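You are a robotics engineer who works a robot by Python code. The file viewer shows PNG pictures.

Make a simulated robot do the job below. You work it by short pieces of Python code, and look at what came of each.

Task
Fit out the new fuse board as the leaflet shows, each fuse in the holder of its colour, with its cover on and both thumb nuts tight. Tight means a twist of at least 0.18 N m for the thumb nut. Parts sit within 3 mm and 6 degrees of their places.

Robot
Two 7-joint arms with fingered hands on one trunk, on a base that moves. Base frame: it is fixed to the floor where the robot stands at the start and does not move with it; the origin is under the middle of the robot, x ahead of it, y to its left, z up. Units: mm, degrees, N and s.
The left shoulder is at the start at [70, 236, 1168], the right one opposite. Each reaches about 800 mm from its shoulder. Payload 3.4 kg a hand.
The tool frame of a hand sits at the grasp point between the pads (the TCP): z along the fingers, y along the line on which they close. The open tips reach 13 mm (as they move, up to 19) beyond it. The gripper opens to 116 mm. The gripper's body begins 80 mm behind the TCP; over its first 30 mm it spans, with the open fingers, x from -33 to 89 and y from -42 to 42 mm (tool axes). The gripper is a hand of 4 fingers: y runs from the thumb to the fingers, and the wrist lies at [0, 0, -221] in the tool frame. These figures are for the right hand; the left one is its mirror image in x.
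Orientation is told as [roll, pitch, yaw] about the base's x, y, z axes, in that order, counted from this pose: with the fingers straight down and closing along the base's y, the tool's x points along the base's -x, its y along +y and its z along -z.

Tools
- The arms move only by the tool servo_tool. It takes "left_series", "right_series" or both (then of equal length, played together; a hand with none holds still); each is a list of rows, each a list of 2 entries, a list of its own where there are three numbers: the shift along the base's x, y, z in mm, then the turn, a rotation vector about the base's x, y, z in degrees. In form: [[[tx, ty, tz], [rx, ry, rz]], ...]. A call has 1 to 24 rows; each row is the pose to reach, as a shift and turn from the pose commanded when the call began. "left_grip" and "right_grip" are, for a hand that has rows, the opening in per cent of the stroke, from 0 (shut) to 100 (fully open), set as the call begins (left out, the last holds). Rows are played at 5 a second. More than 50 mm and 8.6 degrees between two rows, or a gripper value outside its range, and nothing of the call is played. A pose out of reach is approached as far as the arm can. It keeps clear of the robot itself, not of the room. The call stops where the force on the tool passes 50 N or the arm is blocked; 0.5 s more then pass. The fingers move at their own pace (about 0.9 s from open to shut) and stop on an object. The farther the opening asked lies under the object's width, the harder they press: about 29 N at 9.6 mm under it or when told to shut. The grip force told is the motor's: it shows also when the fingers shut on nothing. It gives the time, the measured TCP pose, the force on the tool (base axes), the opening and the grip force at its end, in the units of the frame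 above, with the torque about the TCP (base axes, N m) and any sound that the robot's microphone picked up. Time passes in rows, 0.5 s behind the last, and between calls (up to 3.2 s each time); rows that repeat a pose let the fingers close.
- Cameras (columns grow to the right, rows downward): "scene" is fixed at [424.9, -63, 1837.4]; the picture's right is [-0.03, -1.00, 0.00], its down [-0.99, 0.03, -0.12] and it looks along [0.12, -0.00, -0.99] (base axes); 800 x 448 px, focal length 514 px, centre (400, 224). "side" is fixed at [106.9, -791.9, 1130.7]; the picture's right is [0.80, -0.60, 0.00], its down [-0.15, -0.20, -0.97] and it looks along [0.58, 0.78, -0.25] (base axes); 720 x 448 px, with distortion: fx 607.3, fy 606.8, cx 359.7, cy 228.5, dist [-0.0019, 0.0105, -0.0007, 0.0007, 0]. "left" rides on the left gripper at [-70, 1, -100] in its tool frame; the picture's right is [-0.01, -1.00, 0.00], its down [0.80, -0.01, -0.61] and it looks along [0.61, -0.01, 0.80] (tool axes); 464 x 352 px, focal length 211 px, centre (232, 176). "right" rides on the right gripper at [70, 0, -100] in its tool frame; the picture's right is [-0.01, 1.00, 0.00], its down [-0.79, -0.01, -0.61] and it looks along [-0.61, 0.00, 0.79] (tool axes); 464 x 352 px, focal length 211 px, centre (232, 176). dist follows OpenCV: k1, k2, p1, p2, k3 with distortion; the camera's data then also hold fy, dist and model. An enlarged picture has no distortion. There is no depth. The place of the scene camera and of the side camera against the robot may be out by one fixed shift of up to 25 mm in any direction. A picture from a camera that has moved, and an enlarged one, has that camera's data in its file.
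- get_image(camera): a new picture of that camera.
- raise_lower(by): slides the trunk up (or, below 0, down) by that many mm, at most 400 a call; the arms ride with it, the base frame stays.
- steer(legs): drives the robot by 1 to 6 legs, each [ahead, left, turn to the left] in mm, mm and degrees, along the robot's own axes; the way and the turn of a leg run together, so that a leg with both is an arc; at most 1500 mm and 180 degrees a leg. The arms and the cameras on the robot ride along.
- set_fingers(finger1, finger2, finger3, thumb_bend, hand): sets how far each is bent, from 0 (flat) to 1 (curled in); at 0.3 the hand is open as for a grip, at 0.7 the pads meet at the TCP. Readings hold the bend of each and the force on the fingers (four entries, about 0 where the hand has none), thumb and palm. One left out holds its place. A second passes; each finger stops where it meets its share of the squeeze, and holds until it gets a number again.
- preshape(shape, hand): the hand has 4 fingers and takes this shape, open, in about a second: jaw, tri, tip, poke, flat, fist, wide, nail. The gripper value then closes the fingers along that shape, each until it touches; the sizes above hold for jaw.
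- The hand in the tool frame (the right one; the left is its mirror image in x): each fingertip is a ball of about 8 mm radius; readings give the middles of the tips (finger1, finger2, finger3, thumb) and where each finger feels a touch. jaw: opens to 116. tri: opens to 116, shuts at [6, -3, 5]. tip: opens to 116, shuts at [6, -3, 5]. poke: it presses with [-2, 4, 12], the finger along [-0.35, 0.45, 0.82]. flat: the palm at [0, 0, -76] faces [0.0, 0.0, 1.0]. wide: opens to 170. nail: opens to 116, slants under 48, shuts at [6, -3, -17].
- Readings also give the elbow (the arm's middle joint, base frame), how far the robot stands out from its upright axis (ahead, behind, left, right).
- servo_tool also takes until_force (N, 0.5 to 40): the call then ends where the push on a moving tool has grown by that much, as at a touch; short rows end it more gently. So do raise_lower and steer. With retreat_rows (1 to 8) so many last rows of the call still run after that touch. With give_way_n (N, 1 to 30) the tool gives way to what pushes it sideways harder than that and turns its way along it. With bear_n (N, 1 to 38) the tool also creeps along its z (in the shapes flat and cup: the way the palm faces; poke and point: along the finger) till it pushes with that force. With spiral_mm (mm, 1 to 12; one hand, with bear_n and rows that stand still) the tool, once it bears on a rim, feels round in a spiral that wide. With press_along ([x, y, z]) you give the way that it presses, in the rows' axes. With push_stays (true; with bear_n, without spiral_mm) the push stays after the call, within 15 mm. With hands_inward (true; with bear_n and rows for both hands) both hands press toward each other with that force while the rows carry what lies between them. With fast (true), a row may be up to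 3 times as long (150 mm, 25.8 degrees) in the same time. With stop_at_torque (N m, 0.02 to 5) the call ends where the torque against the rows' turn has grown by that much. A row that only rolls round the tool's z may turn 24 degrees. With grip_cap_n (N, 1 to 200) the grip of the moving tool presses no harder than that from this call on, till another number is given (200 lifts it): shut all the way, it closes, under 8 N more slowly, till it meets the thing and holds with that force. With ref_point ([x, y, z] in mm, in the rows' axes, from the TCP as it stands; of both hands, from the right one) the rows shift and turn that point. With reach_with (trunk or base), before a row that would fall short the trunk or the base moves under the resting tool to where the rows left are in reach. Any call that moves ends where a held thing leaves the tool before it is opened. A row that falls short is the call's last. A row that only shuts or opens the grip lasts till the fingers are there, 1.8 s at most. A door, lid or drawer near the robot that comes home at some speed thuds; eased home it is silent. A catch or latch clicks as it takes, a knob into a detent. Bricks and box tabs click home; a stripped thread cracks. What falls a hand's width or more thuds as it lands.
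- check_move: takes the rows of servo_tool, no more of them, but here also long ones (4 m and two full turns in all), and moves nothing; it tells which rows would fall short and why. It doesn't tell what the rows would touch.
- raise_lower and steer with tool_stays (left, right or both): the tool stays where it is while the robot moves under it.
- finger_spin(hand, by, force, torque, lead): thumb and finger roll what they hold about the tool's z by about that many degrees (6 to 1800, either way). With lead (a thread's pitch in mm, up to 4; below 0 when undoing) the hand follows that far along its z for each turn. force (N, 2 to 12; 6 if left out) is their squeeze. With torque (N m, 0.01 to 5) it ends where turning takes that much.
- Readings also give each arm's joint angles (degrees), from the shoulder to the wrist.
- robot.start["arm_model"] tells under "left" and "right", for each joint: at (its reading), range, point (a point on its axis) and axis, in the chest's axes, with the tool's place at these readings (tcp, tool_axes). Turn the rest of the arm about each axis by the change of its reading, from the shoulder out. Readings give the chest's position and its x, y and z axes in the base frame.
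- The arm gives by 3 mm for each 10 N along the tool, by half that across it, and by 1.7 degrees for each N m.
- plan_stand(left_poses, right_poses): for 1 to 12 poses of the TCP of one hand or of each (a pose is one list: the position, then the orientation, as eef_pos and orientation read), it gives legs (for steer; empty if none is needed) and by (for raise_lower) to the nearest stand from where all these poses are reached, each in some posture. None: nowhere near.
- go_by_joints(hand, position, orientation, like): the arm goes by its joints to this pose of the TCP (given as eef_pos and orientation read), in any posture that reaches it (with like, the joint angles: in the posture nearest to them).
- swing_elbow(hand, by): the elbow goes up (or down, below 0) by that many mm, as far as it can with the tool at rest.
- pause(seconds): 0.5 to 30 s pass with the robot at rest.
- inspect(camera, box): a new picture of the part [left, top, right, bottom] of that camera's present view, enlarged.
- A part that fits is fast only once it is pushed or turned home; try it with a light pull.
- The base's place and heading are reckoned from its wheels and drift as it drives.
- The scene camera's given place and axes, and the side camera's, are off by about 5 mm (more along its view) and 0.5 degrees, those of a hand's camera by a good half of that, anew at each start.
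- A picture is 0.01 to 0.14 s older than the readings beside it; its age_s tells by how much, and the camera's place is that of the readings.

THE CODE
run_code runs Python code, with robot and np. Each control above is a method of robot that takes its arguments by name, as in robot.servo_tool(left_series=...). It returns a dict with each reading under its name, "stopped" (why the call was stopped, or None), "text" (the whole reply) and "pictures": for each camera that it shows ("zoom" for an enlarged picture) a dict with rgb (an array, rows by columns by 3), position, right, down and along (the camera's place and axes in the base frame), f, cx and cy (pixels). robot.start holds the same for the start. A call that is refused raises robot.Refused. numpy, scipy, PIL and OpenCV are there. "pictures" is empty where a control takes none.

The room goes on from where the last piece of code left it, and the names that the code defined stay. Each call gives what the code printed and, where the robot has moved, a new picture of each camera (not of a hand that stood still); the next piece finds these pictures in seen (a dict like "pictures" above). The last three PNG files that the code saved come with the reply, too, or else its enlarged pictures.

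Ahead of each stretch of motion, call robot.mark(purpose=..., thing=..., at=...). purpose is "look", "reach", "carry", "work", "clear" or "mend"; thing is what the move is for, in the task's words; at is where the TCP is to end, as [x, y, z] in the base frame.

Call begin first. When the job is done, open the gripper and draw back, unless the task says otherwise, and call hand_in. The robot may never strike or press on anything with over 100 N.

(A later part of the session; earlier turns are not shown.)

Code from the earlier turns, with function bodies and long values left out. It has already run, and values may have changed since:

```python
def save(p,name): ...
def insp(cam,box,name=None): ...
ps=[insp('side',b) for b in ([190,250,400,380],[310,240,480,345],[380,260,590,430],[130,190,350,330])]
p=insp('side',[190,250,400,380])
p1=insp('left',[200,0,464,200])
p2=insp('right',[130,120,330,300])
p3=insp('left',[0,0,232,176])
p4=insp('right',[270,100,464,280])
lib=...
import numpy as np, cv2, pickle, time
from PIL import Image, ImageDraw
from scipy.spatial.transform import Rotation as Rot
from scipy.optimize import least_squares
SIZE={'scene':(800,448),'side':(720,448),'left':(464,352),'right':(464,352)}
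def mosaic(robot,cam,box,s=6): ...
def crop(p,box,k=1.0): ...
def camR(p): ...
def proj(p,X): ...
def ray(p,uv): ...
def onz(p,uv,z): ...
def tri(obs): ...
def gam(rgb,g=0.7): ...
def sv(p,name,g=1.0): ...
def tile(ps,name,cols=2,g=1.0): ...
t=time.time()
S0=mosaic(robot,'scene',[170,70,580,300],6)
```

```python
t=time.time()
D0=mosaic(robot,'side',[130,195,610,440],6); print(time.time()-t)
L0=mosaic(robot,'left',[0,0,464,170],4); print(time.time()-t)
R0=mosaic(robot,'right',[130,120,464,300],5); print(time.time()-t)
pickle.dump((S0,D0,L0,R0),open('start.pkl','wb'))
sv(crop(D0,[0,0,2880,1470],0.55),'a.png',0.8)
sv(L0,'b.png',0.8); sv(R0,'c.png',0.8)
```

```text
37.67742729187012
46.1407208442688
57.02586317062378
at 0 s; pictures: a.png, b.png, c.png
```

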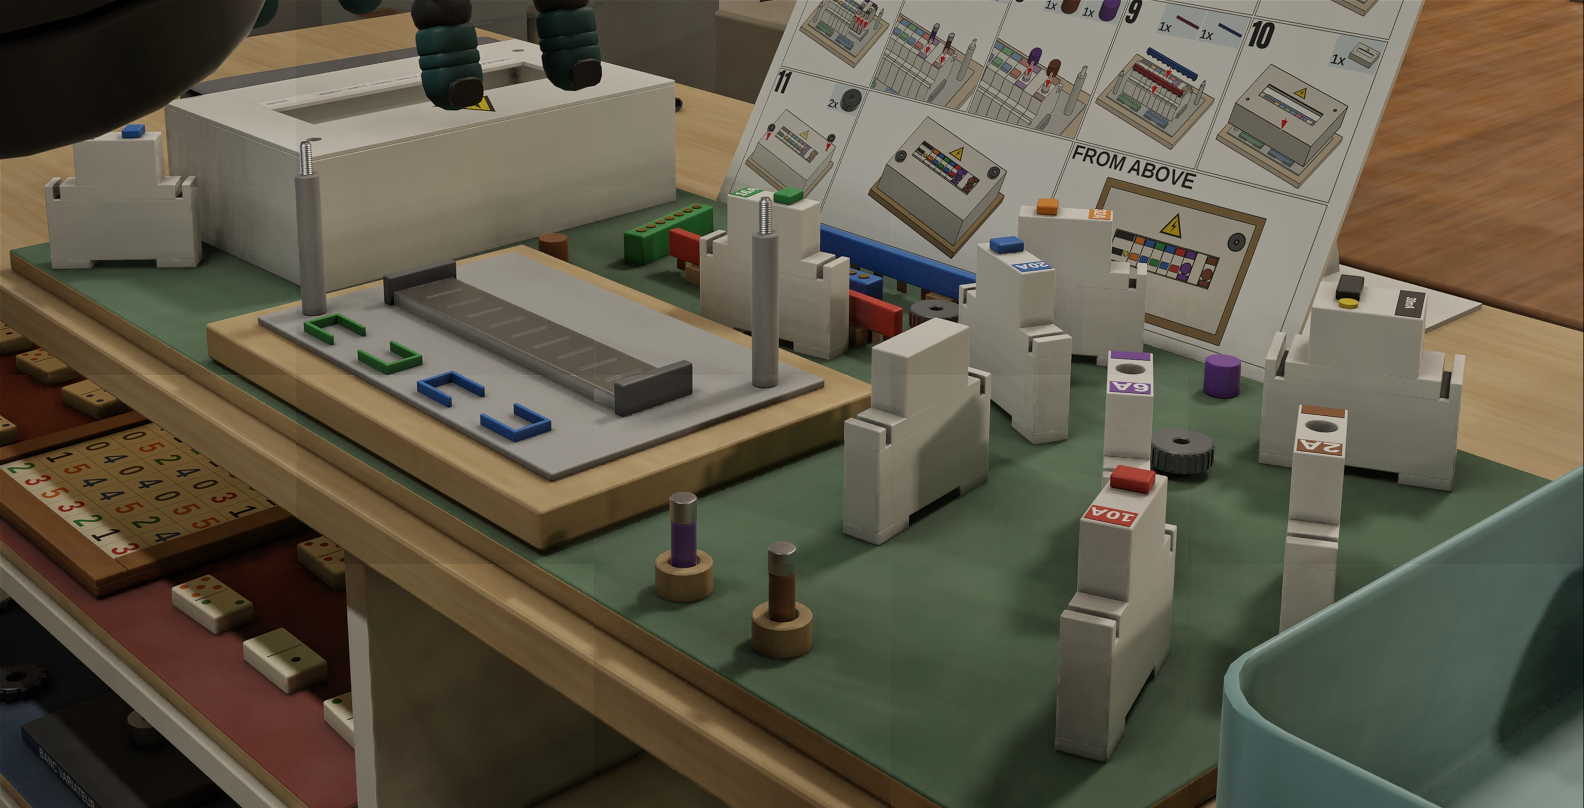

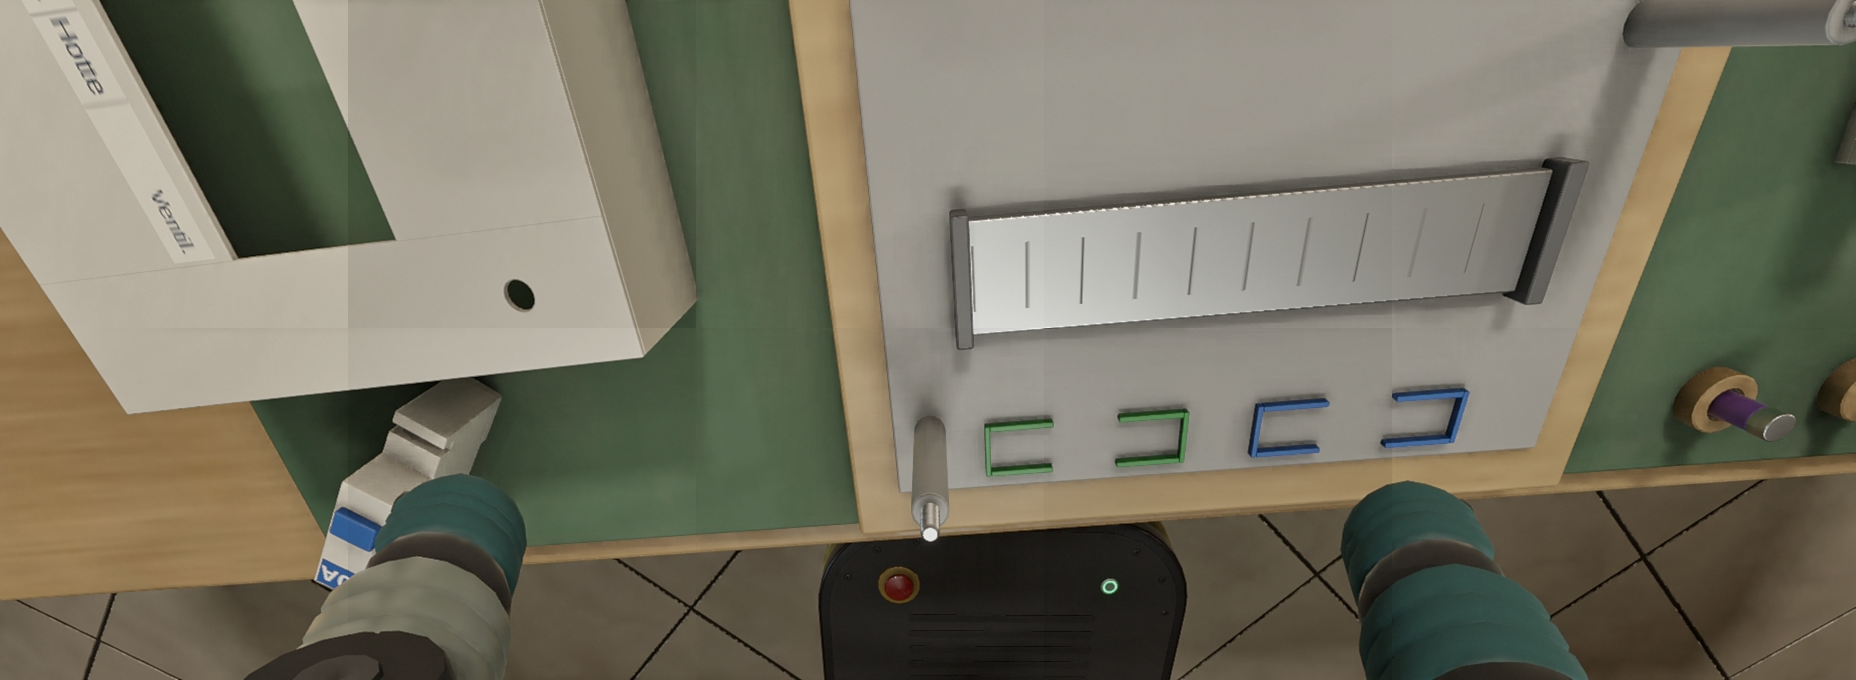

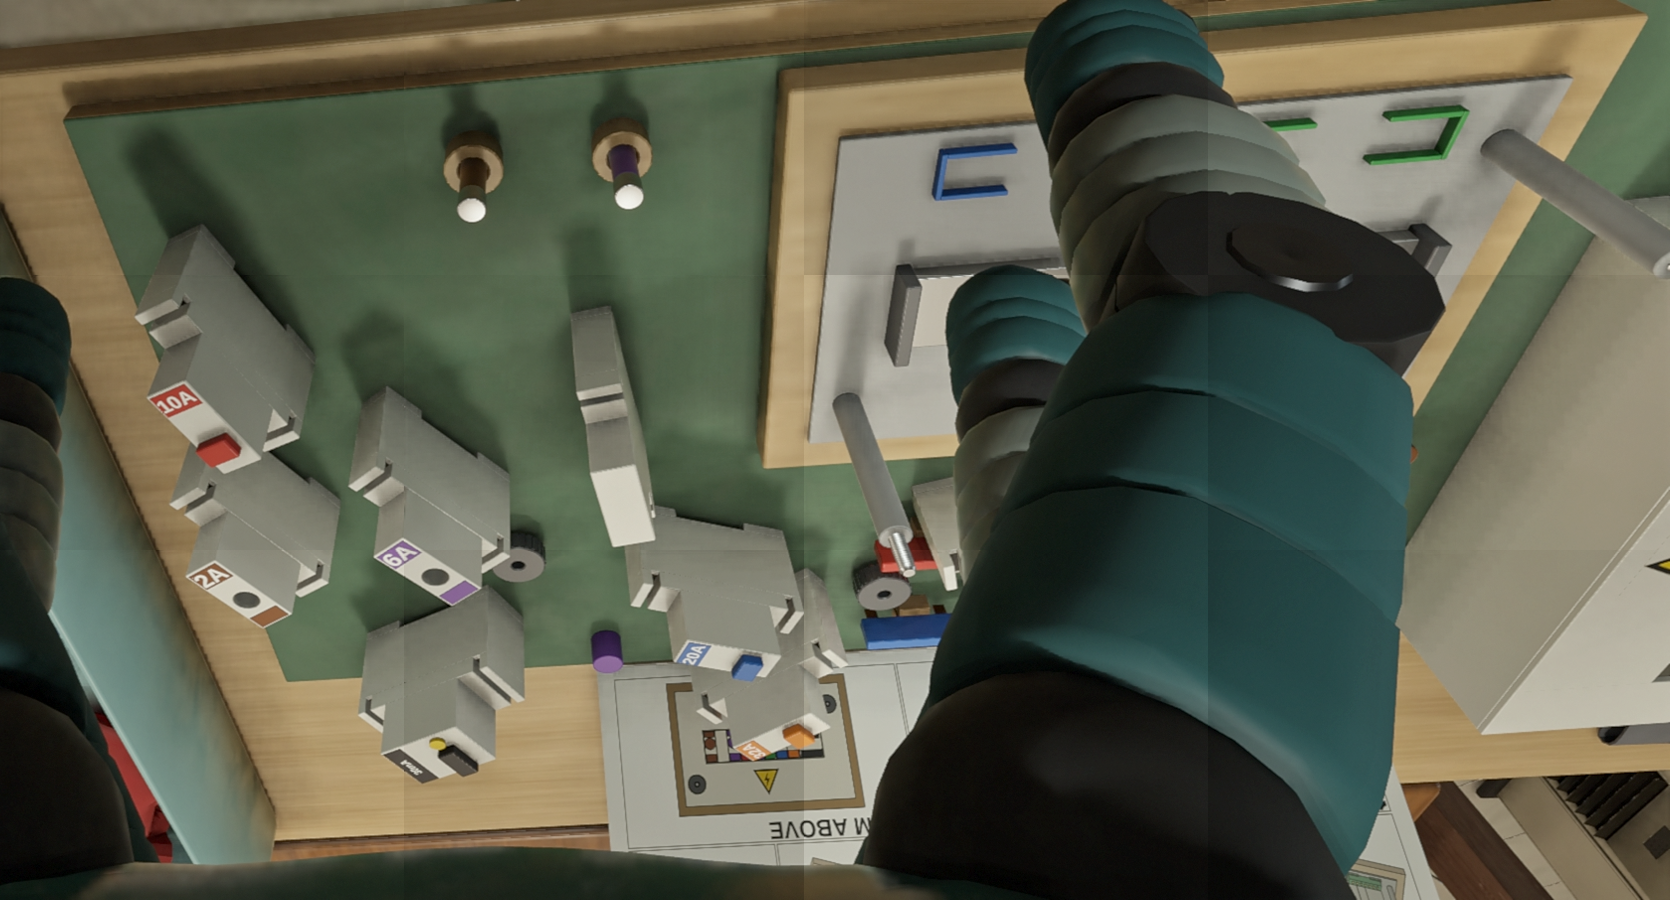

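```python
Sd=crop(S0,[0,0,2460,1380],0.6); Dd=crop(D0,[0,0,2880,1470],0.55)
P0={'S':Sd,'D':Dd,'L':L0,'R':R0}
pts={
'fuseP':dict(S=(1095,646),D=(683,497),L=(1777,427),R=(629,197)),
'fuseB':dict(S=(1193,634),D=(782,547),R=(472,210)),
'stud1':dict(S=(526,669),D=(306,142),L=(930,535)),
'stud2':dict(S=(915,427),D=(765,198),R=(908,572)),
'plNR':dict(S=(961,674),D=(553,474),L=(1535,447),R=(840,137)),
'plNL':dict(S=(531,726),D=(259,319),L=(899,492),R=(1570,76)),
'plFR':dict(S=(926,412),D=(824,380),R=(809,443)),
'wNR':dict(S=(996,705),D=(543,512),L=(1559,484)),
'wNL':dict(S=(504,763),D=(208,325),L=(862,532)),
'wFL':dict(S=(472,435),D=(525,246)),
'wFR':dict(S=(953,379),R=(764,467)),
'nutR':dict(S=(1137,249),D=(1181,441),R=(519,565)),
'nutL':dict(S=(815,215),R=(885,594)),
'capP':dict(S=(1047,113),D=(1222,361),R=(607,663)),
'yel':dict(S=(1222,119),D=(1348,301),R=(438,745)),
'h6':dict(S=(1225,343),D=(1130,369),R=(436,577)),
'h2':dict(S=(1369,313),D=(1322,426),R=(246,600)),
'cvh1':dict(D=(312,140),L=(520,295)),
'cvh2':dict(S=(84,219),D=(518,50)),
'cvNL':dict(D=(167,103),L=(128,413)),
'cvFR':dict(S=(321,151),D=(675,80),R=(1480,733)),
'capB':dict(S=(456,393),D=(553,239)),
}
for k,o in pts.items():
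    X,e=tri([(P0[c],uv) for c,uv in o.items()]); print(k,X,np.round(e,1))
    hs=[(P0[c],uv) for c,uv in o.items() if c in 'LR']
    if len(hs)==2: print('   hands',tri(hs))
    hs=[(P0[c],uv) for c,uv in o.items() if c in 'SD']
    if len(hs)==2: print('   fixed',tri(hs))
```

```text
fuseP [ 507.69 -214.67  798.17] [9.  5.1 7.6 7.5]
   hands (array([ 515.98, -215.07,  795.92]), [1.797276492537394, 1.7972764925375466])
   fixed (array([ 499.44, -216.01,  800.43]), [0.9290750743932289, 0.9290750743932531])
fuseB [ 507.59 -270.63  804.42] [4.3 4.5 7.8]
   fixed (array([ 504.3 , -271.38,  800.68]), [0.8616535474639168, 0.8616535474636781])
stud1 [496.    92.47 868.35] [4.5 5.5 9. ]
   fixed (array([491.47,  92.36, 873.  ]), [0.28853578837929417, 0.2885357883793434])
stud2 [ 614.34 -118.39  875.95] [3.8 2.6 5.7]
   fixed (array([ 613.48, -115.76,  873.09]), [0.7754342461582574, 0.7754342461583288])
plNR [ 494.52 -140.83  783.42] [8.1 5.4 7.3 6.8]
   hands (array([ 502.09, -141.38,  781.55]), [0.773948201175905, 0.7739482011759913])
   fixed (array([ 487.06, -141.14,  785.63]), [0.9029392544087358, 0.9029392544087563])
plNL [473.51 103.03 780.87] [8.7 7.  7.  8.8]
   hands (array([481.53, 100.7 , 781.28]), [0.5802230682277266, 0.5802230682277488])
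   fixed (array([465.75, 104.02, 783.96]), [0.9520811791146153, 0.9520811791146194])
plFR [ 640.18 -129.21  788.69] [3.4 3.6 6.2]
   fixed (array([ 638.99, -127.08,  784.93]), [0.4436441180335187, 0.44364411803347253])
wNR [ 475.32 -160.12  776.98] [7.  3.9 9.3]
   fixed (array([ 469.62, -160.97,  781.48]), [1.6086832011649217, 1.6086832011649366])
wNL [450.36 120.61 774.9 ] [5.8 5.5 9.9]
   fixed (array([445.57, 120.13, 780.49]), [1.0895040813831347, 1.089504081383194])
wFL [635.74 136.77 779.46] [1.1 1.1]
   fixed (array([635.74, 136.77, 779.46]), [1.0773038236738517, 1.07730382367415])
wFR [ 657.77 -145.93  791.44] [3.5 3.5]
nutR [ 735.22 -255.67  778.8 ] [1.7 3.3 4.4]
   fixed (array([ 734.48, -255.98,  775.57]), [0.051502669104811286, 0.05150266910443809])
nutL [761.42 -69.46 781.41] [3.6 3.6]
capP [ 818.84 -207.41  779.81] [1.4 2.6 3.5]
   fixed (array([ 818.98, -206.41,  776.94]), [0.2016785799763203, 0.20167857997655997])
yel [ 789.64 -295.15  841.6 ] [1.2 2.3 3.1]
   fixed (array([ 789.2 , -296.01,  839.53]), [0.04278553742133095, 0.04278553742156428])
h6 [ 662.62 -289.57  840.31] [1.9 3.2 4.5]
   fixed (array([ 661.47, -290.59,  837.39]), [0.14374329288272303, 0.14374329288263557])
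h2 [ 677.62 -369.22  839.89] [2.8 3.1 4.9]
   fixed (array([ 675.77, -371.32,  837.71]), [0.16321656774898774, 0.16321656774915064])
cvh1 [555.15 211.22 834.83] [8. 8.]
cvh2 [752.64 341.06 838.56] [0.2 0.2]
   fixed (array([752.64, 341.06, 838.56]), [0.15364905170502424, 0.15364905170475565])
cvNL [520.9  345.06 832.75] [6.7 6.7]
cvFR [789.86 205.14 838.92] [4.7 3.5 8. ]
   fixed (array([787.79, 208.98, 838.59]), [0.3726498417129842, 0.3726498417130857])
capB [660.89 146.95 776.08] [0.2 0.2]
   fixed (array([660.89, 146.95, 776.08]), [0.1815306316396156, 0.181530631639675])
at 0 s; pictures: none, as the robot has not moved
```

```python
def adj(p,d):
    q=dict(p); R=Rot.from_rotvec(np.radians(d[3:6])).as_matrix()@camR(p)
    q['position']=p['position']+d[:3]; q['right'],q['down'],q['along']=R.T; return q
names=list(pts); X0=np.array([tri([(P0[c],uv) for c,uv in pts[k].items()])[0] for k in names])
level=[['plNR','plNL','plFR'],['wNR','wNL','wFL','wFR'],['fuseP','fuseB'],['stud1','stud2'],['nutR','nutL'],['capP','capB'],['h6','h2'],['cvh1','cvh2','cvNL','cvFR']]
def unpack(v):
    sh=v[:3]; d=v[3:27].reshape(4,6).copy(); d[0,:3]+=sh; d[1,:3]+=sh
    return {c:adj(P0[c],d[i]) for i,c in enumerate('SDLR')}, v[27:].reshape(-1,3), d
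def res(v):
    C,X,d=unpack(v); r=[v[:3]/15]; dd=v[3:27].reshape(4,6)
    r+= [dd[:2,:3].ravel()/4,dd[:2,3:].ravel()/0.35,dd[2:,:3].ravel()/2,dd[2:,3:].ravel()/0.2]
    for k,x in zip(names,X):
        for c,uv in pts[k].items(): r.append((proj(C[c],x)[0]-np.array(uv)-0.5)/1.0)
    for g in level:
        z=np.array([X[names.index(k),2] for k in g]); r.append((z-z.mean())/0.2)
    return np.concatenate(r)
s=least_squares(res,np.r_[np.zeros(27),X0.ravel()],loss='soft_l1')
C,X,d=unpack(s.x); print(s.x[:3]); print(d); print(s.cost)
for k,x in zip(names,X): print(k,x,{c:np.round(proj(C[c],x)[0]-np.array(uv)-.5,1).tolist() for c,uv in pts[k].items()})
DS,DD=d[0],d[1]
```

```text
[13.85 -0.85 -9.11]
[[ 14.64  -2.32 -12.33   0.03  -0.17   0.09]
 [ 13.81   0.53  -6.87   0.09  -0.14  -0.08]
 [  1.24   1.14   1.13  -0.1   -0.01   0.15]
 [ -1.57  -1.12  -0.93   0.2    0.    -0.09]]
19.23539837316268
fuseP [ 515.94 -216.04  795.29] {'S': [-0.5, -0.3], 'D': [0.3, 0.1], 'L': [1.0, 0.3], 'R': [0.7, -0.8]}
fuseB [ 520.79 -271.13  795.35] {'S': [-0.4, -0.1], 'D': [0.2, 0.1], 'R': [-0.1, -0.2]}
stud1 [506.42  89.48 869.09] {'S': [-0.4, 2.3], 'D': [0.3, 0.1], 'L': [0.1, -0.4]}
stud2 [ 628.75 -117.1   869.03] {'S': [0.9, -0.4], 'D': [-0.2, -0.3], 'R': [0.3, -0.1]}
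plNR [ 502.64 -142.01  780.95] {'S': [0.0, 1.2], 'D': [-0.8, 0.6], 'L': [-0.7, -0.4], 'R': [-0.9, 2.6]}
plNL [481.46 101.04 780.82] {'S': [0.0, 0.4], 'D': [-0.0, -0.9], 'L': [0.3, -0.1], 'R': [0.1, 0.1]}
plFR [ 654.51 -128.04  780.88] {'S': [0.0, 0.1], 'D': [0.3, -0.3], 'R': [0.1, -0.3]}
wNR [ 486.1  -161.77  776.74] {'S': [0.6, -1.2], 'D': [-0.7, 0.2], 'L': [-0.2, -0.1]}
wNL [461.68 116.94 776.71] {'S': [0.4, -0.3], 'D': [0.5, 0.3], 'L': [-0.5, 0.7]}
wFL [650.54 133.61 776.68] {'S': [0.5, -0.7], 'D': [-1.1, -0.4]}
wFR [ 674.29 -144.42  776.72] {'S': [-0.3, 0.1], 'R': [-0.3, 0.0]}
nutR [ 750.05 -255.91  771.09] {'S': [-0.4, 0.1], 'D': [-0.1, -0.4], 'R': [-0.6, -0.0]}
nutL [776.63 -67.34 771.14] {'S': [-0.7, 0.0], 'R': [-0.6, -0.2]}
capP [ 833.77 -207.2   772.87] {'S': [0.5, 0.5], 'D': [0.5, 0.1], 'R': [1.3, 0.2]}
yel [ 804.54 -295.94  834.85] {'S': [0.2, -0.4], 'D': [-0.4, 0.1], 'R': [-0.2, 0.0]}
h6 [ 677.32 -290.29  832.48] {'S': [-0.5, 0.0], 'D': [0.1, -0.3], 'R': [-0.3, -0.2]}
h2 [ 691.68 -370.92  832.48] {'S': [0.3, 0.1], 'D': [0.0, 0.1], 'R': [0.3, 0.0]}
cvh1 [562.86 206.82 835.57] {'D': [2.9, -0.1], 'L': [-0.2, 0.5]}
cvh2 [766.47 336.33 835.62] {'S': [-0.1, -0.1], 'D': [-0.0, 0.5]}
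cvNL [528.19 336.71 835.61] {'D': [-0.7, -0.2], 'L': [0.1, -0.4]}
cvFR [801.59 205.22 835.59] {'S': [0.5, -0.5], 'D': [-0.4, 0.4], 'R': [0.3, 0.1]}
capB [675.72 143.92 772.89] {'S': [-0.3, 0.4], 'D': [0.5, 0.1]}
at 0 s; pictures: none, as the robot has not moved
```

```python
S=adj(S0,DS); D=adj(D0,DD); Lc=adj(L0,d[2]); Rc=adj(R0,d[3]); DL0,DR0=d[2].copy(),d[3].copy()
def around(p,X,half=(150,150),k=2.5):
    u,v=proj(p,X)[0]; return crop(p,[int(u-half[0]),int(v-half[1]),int(u+half[0]),int(v+half[1])],k)
A1=around(D,[625,-215,797],(200,220),2); A2=around(S,[625,-215,797],(200,220),2)
tile([A1,A2],'a.png',g=0.8)
B1=around(D,[790,-295,797],(220,220),2); B2=around(S,[790,-295,797],(200,220),2)
tile([B1,B2],'b.png',g=0.8)
```

```text
at 0 s; pictures: a.png, b.png
```

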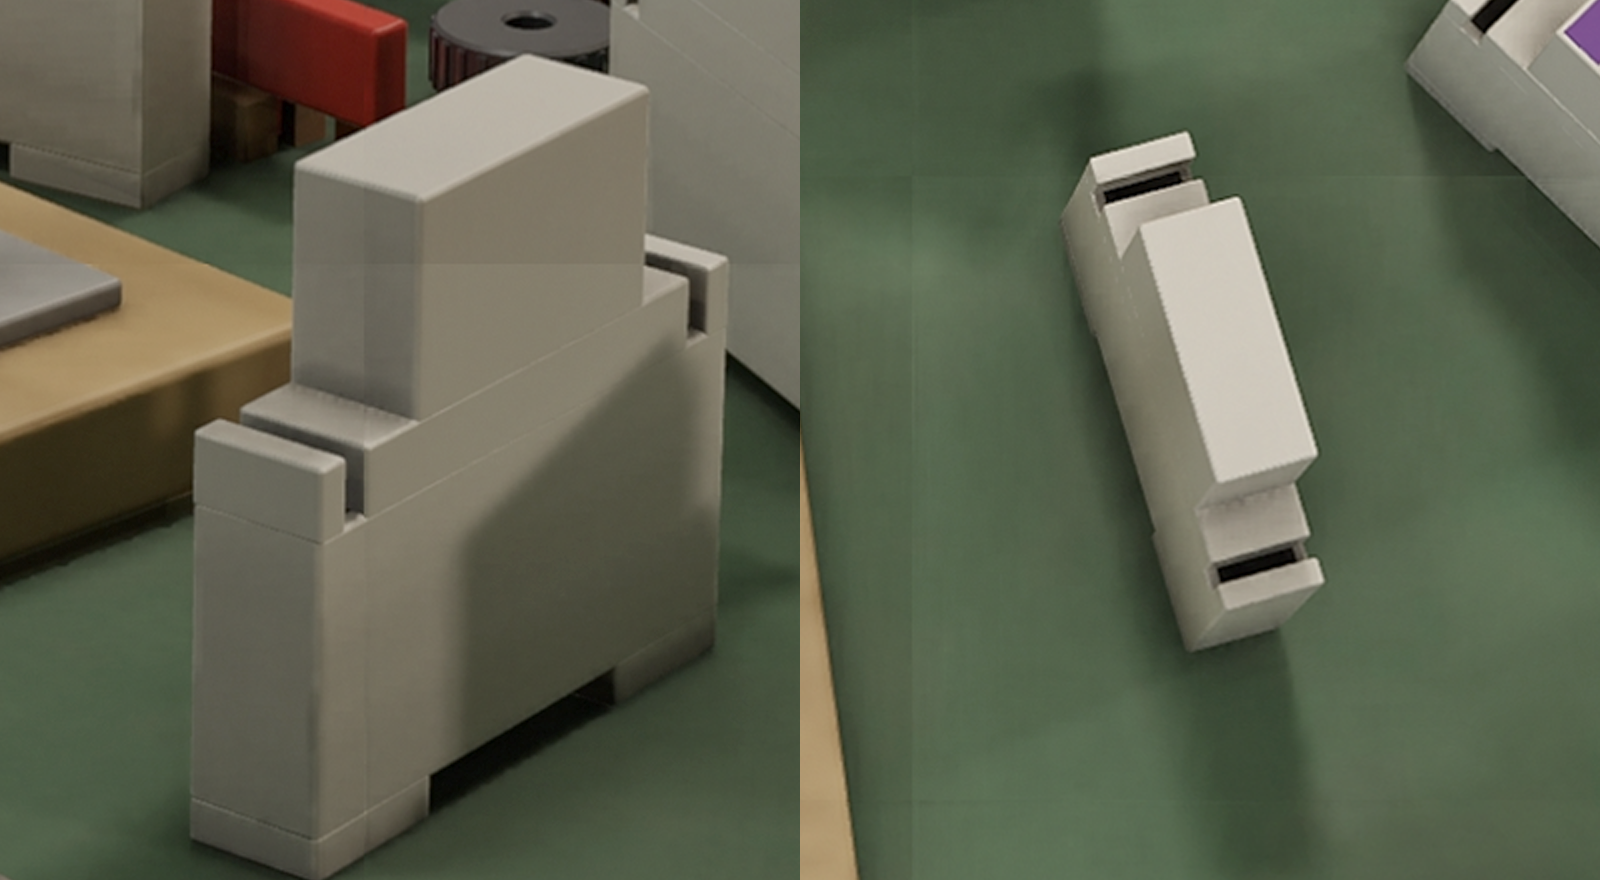

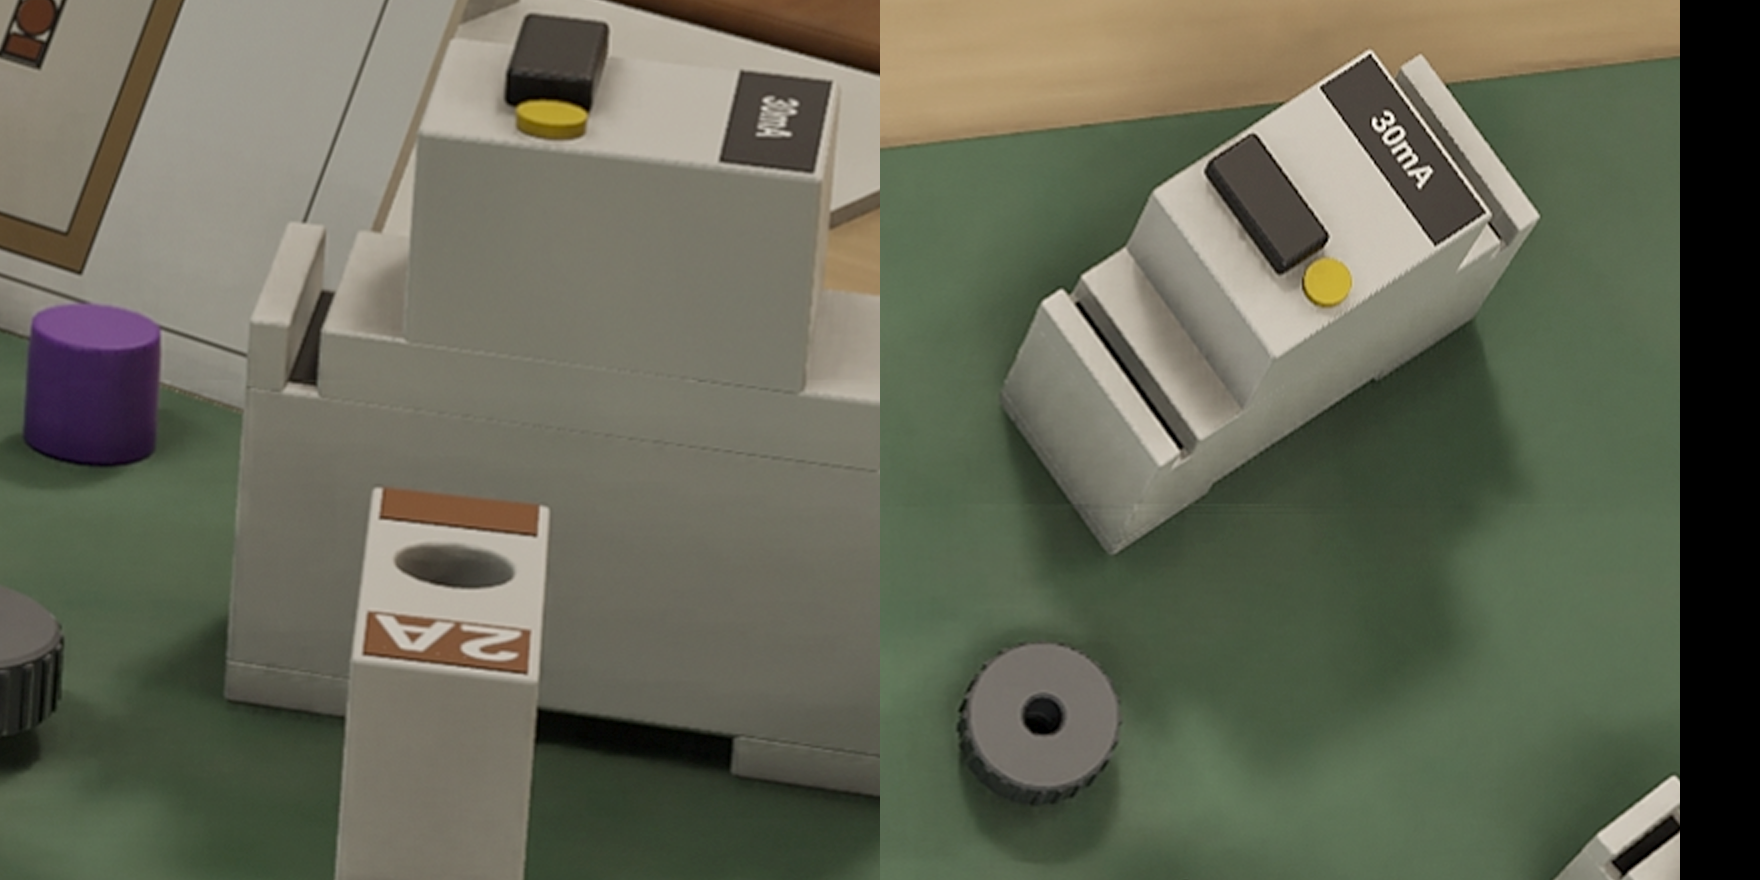

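```python
def T2(a,b,p=A1,q=A2,off=800): return tri([(p,a),(q,(b[0]-off,b[1]))])
c=[T2((295,162),(1218,483)),T2((423,198),(1318,456)),T2((650,88),(1241,195)),T2((525,53),(1140,224)),T2((194,432),(1226,609)),T2((330,470),(1325,581)),T2((191,840),(1192,653)),T2((728,260),(1189,130))]
for x in c: print(x)
top=np.array([x[0] for x in c[:4]]); cen=top.mean(0); ax=(top[2]+top[3]-top[0]-top[1]); ax[2]=0; ax/=np.linalg.norm(ax); lat=np.array([-ax[1],ax[0],0])
print(cen,np.degrees(np.arctan2(ax[1],ax[0])))
for x in c: v=x[0]-cen; print(np.array([v@ax,v@lat,v[2]]))
def onplane(p,uv,x0,n):
    dd=ray(p,uv); return p['position']+dd*((x0-p['position'])@n)/(dd@n)
for uv in [(320,880),(428,817),(428,773),(614,702),(714,648),(346,460),(365,450),(345,532),(417,420),(644,303),(688,279),(707,268),(690,345)]:
    v=onplane(A1,uv,cen-lat*8.8,lat)-cen; print(uv,np.array([v@ax,v@lat,v[2]]))
```

```text
(array([ 611.33, -212.09,  832.76]), [0.20027613664027238, 0.20027613664053562])
(array([ 615.41, -228.73,  832.74]), [0.05639562936158065, 0.05639562936168253])
(array([ 659.06, -218.13,  832.69]), [0.3655361692282856, 0.36553616922832255])
(array([ 654.81, -201.38,  832.86]), [0.21974051571257988, 0.21974051571247913])
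(array([ 594.3 , -216.14,  806.44]), [0.4207281297287606, 0.42072812972873225])
(array([ 598.86, -233.16,  806.59]), [0.015591803057196131, 0.015591803057128581])
(array([ 594.02, -216.95,  758.04]), [0.4872004004873238, 0.4872004004875816])
(array([ 676.3 , -213.92,  806.36]), [0.4521797837182431, 0.45217978371829587])
[ 635.15 -215.08  832.76] 13.740350564825526
[-22.43   8.57  -0.  ]
[-22.42  -8.57  -0.02]
[22.5  -8.64 -0.08]
[22.35  8.64  0.1 ]
[-39.93   8.67 -26.32]
[-39.55  -8.94 -26.17]
[-40.4    7.95 -74.72]
[ 40.24  -8.64 -26.41]
(320, 880) [-39.86  -8.8  -74.57]
(428, 817) [-19.39  -8.8  -74.73]
(428, 773) [-19.57  -8.8  -69.3 ]
(614, 702) [ 17.74  -8.8  -74.2 ]
(714, 648) [ 38.81  -8.8  -74.91]
(346, 460) [-36.38  -8.8  -26.09]
(365, 450) [-32.86  -8.8  -26.09]
(345, 532) [-36.32  -8.8  -34.54]
(417, 420) [-23.12  -8.8  -25.77]
(644, 303) [ 21.65  -8.8  -26.02]
(688, 279) [ 30.76  -8.8  -25.91]
(707, 268) [ 34.73  -8.8  -25.78]
(690, 345) [ 31.61  -8.8  -34.34]
at 0 s; pictures: none, as the robot has not moved
```

```python
A1=around(D,[560,-105,785],(260,170),3); A2=around(S,[555,-85,785],(260,190),3)
sv(A1,'a.png',0.8); sv(A2,'b.png',0.8)
A3=around(D,[530,50,785],(260,170),3); sv(A3,'c.png',0.8)
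```

```text
at 0 s; pictures: a.png, b.png, c.png
```

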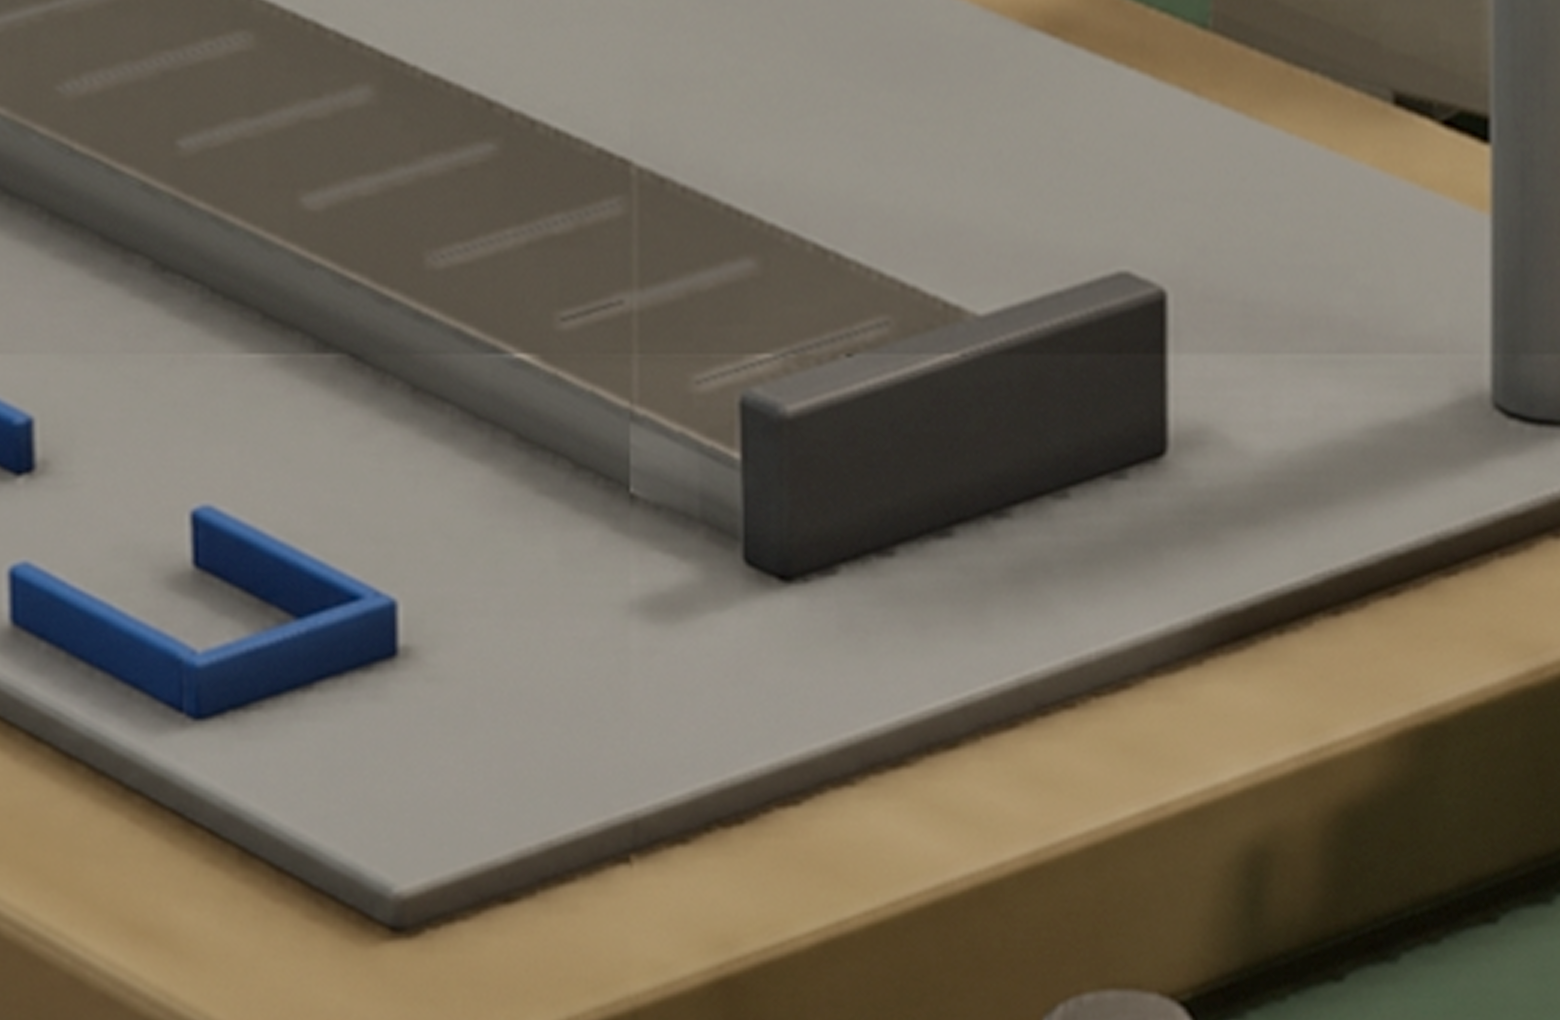

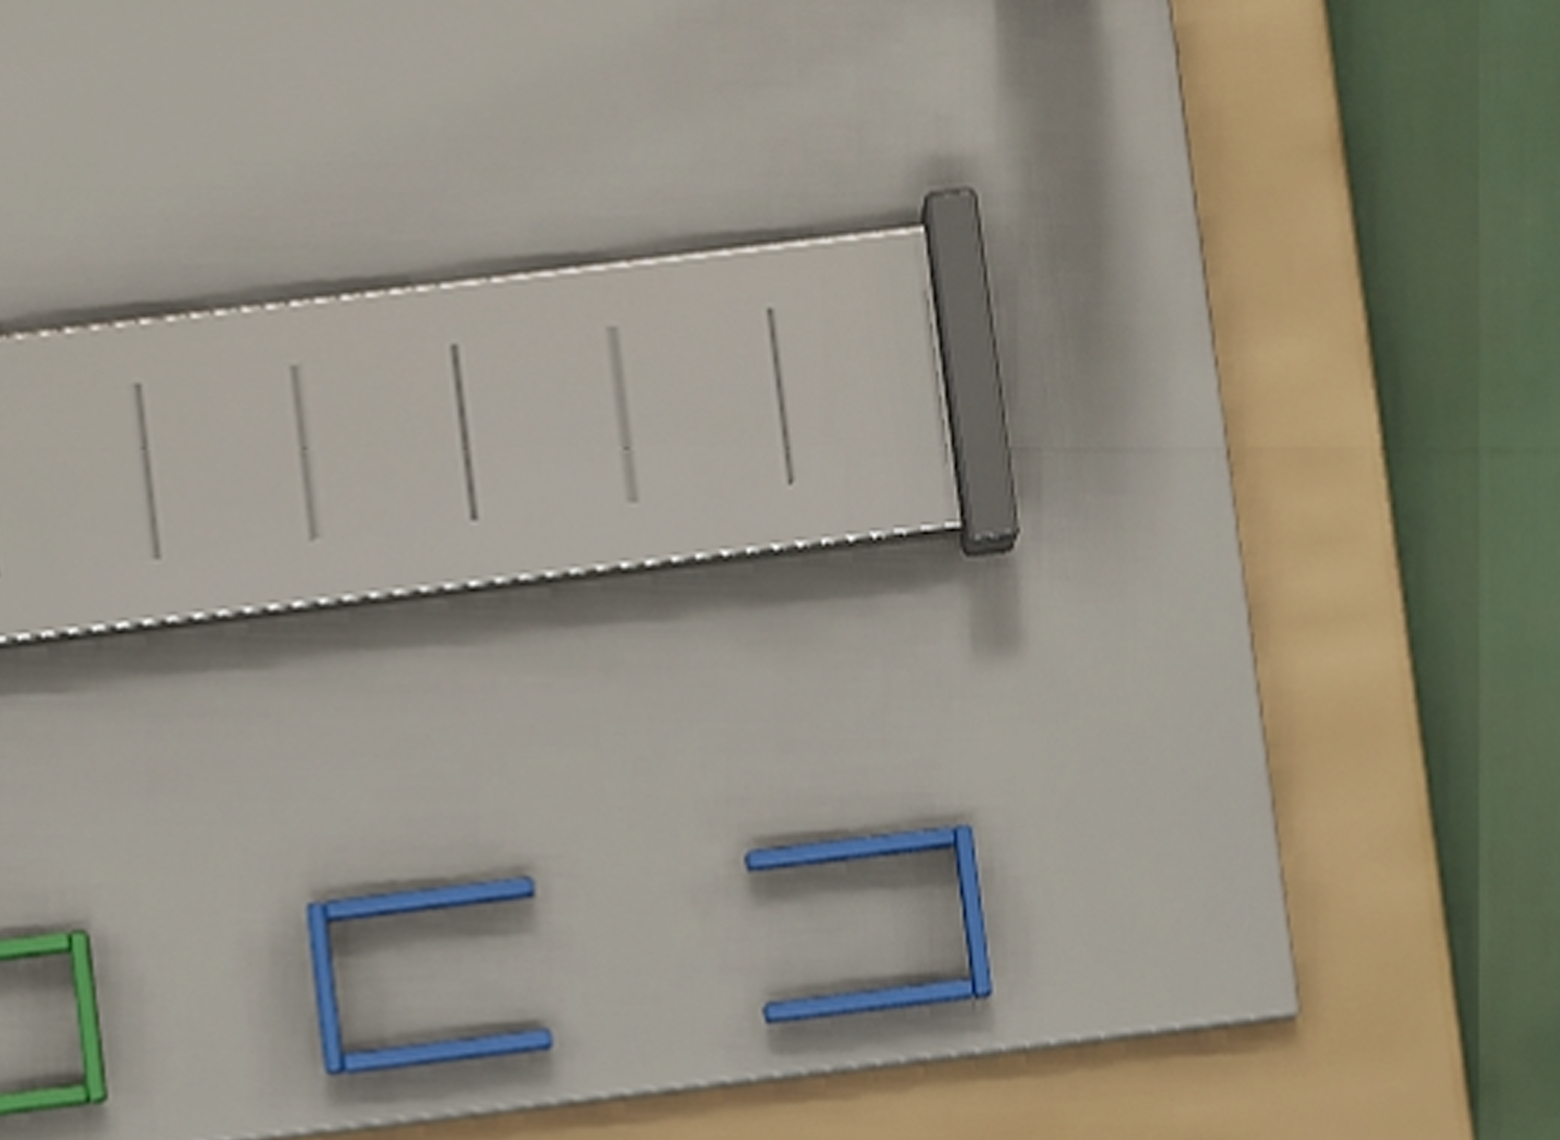

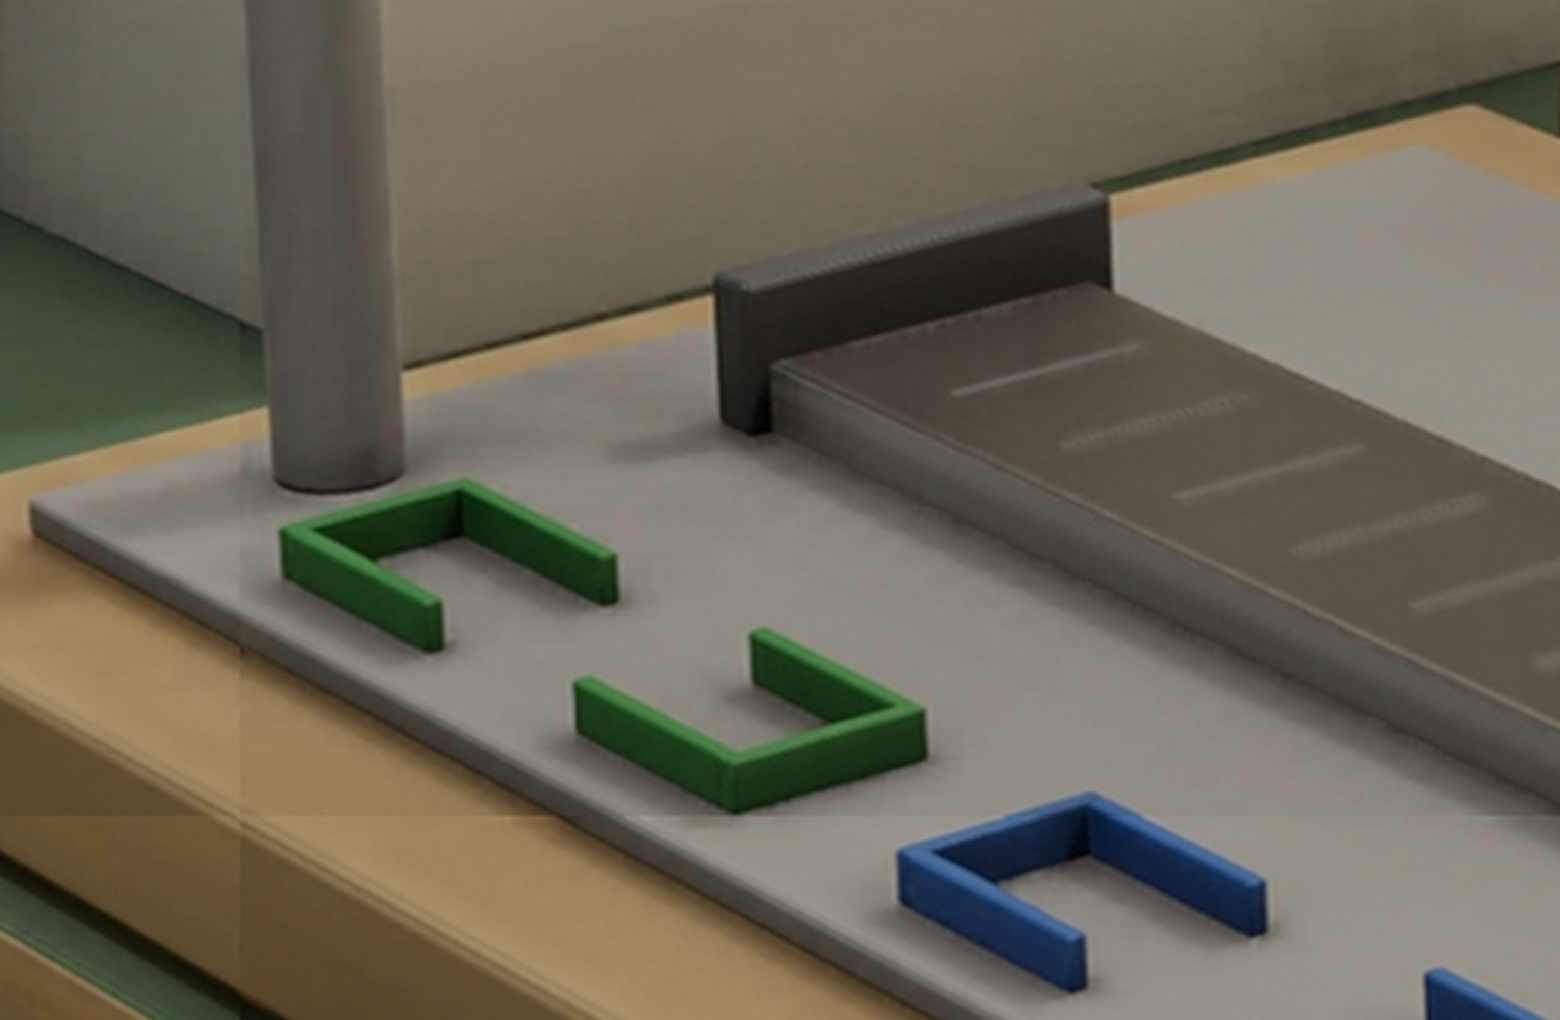

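```python
Xn=dict(zip(names,X))
byaw=np.radians(5.0); BC=(Xn['stud1']+Xn['stud2'])/2; BC[2]=780.85
def RZ(deg): return Rot.from_euler('z',deg,degrees=True).as_matrix()
def toB(x): return RZ(-5.0)@(np.asarray(x)-BC)
for k in ['plNR','plNL','plFR','stud1','stud2','wNR','wNL','wFL','wFR']: print(k,toB(Xn[k]))
for n,a,b in [('stop NR top',(786,412),(1018,538)),('stop FR top',(1168,290),(975,188)),('stop NL',(741,397),(963,544)),('stop FL',(1124,270),(925,192)),
  ('brk NR',(197,664),(992,995)),('brk FR',(398,603),(972,825)),('mark near',(694,385),(791,484)),('mark far',(890,324),(770,308)),('mark5 near',(178,148),(157,558)),('mark5 far',(375,92),(138,383)),('plate',(400,897),(1299,1015))]:
    x,e=tri([(A1,a),(A2,b)]); print(n,toB(x),np.round(e,2))
for uv in [(308,903),(327,1074),(533,877),(552,1048),(330,920),(345,1055),(955,843),(972,980),(87,930),(106,1102),(924,226),(960,526),(0,334),(0,643)]:
    z=785.85 if uv[1]>800 else 788.35
    print(uv,toB(onz(A2,uv,z)))
for uv in [(279,533),(464,477),(927,710),(734,762)]: print(uv,toB(onz(A3,uv,785.85)))
for uv in [(748,290),(1110,195)]: print(uv,toB(onz(A3,uv,795.85)))
for uv in [(772,364),(1092,281),(950,395),(1140,346)]: print(uv,toB(onz(A3,uv,788.35)))
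```

```text
plNR [ -75.87 -122.05    0.1 ]
plNL [-75.79 121.92  -0.03]
plFR [  76.64 -121.37    0.03]
stud1 [-51.93 108.23  88.24]
stud2 [  51.93 -108.23   88.18]
wNR [ -94.07 -140.3    -4.11]
wNL [-94.1  139.48  -4.14]
wFL [ 95.49 139.63  -4.17]
wFR [  94.92 -139.41   -4.13]
stop NR top [-19.44 -96.23  15.67] [0.11 0.11]
stop FR top [ 20.25 -96.15  15.58] [0.4 0.4]
stop NL [-19.26 -90.1   15.02] [0.04 0.04]
stop FL [ 20.41 -90.47  15.62] [0.46 0.46]
brk NR [-69.53 -87.34   5.87] [0.38 0.38]
brk FR [-50.39 -87.37   5.51] [0.56 0.56]
mark near [ -9.67 -71.82   8.01] [0.34 0.34]
mark far [ 10.55 -71.88   7.98] [0.32 0.32]
mark5 near [-9.74  0.31  8.06] [0.55 0.55]
mark5 far [10.53  0.06  8.18] [0.26 0.26]
plate [ -75.56 -121.72    0.14] [0.41 0.41]
(308, 903) [-49.77 -12.38   5.  ]
(327, 1074) [-69.14 -12.31   5.  ]
(533, 877) [-49.86 -37.88   5.  ]
(552, 1048) [-69.23 -37.75   5.  ]
(330, 920) [-51.97 -14.62   5.  ]
(345, 1055) [-67.26 -14.56   5.  ]
(955, 843) [-51.67 -85.55   5.  ]
(972, 980) [-67.22 -85.55   5.  ]
(87, 930) [-49.85  12.67   5.  ]
(106, 1102) [-69.32  12.69   5.  ]
(924, 226) [ 18.14 -90.55   7.5 ]
(960, 526) [-16.33 -90.4    7.5 ]
(0, 334) [18.25 14.84  7.5 ]
(0, 643) [-16.7   18.69   7.5 ]
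(279, 533) [-69.42  89.41   5.  ]
(464, 477) [-49.82  91.21   5.  ]
(927, 710) [-49.96  14.85   5.  ]
(734, 762) [-68.48  15.4    5.  ]
(748, 290) [-18.64  93.19  15.  ]
(1110, 195) [21.22 94.12 15.  ]
(772, 364) [-16.71  92.82   7.5 ]
(1092, 281) [18.13 92.97  7.5 ]
(950, 395) [-9.11 74.82  7.5 ]
(1140, 346) [11.27 74.6   7.5 ]
at 0 s; pictures: none, as the robot has not moved
```

```python
E1=around(D,[750,60,775],(260,130),3); E2=around(S,[745,35,775],(400,200),2)
sv(E1,'a.png',0.8); sv(E2,'b.png',0.8)
E3=around(D,[770,-70,775],(200,130),3); E4=around(D,[518,-243,780],(190,170),2.3)
tile([E3,E4],'c.png',g=0.8)
```

```text
at 0 s; pictures: a.png, b.png
```

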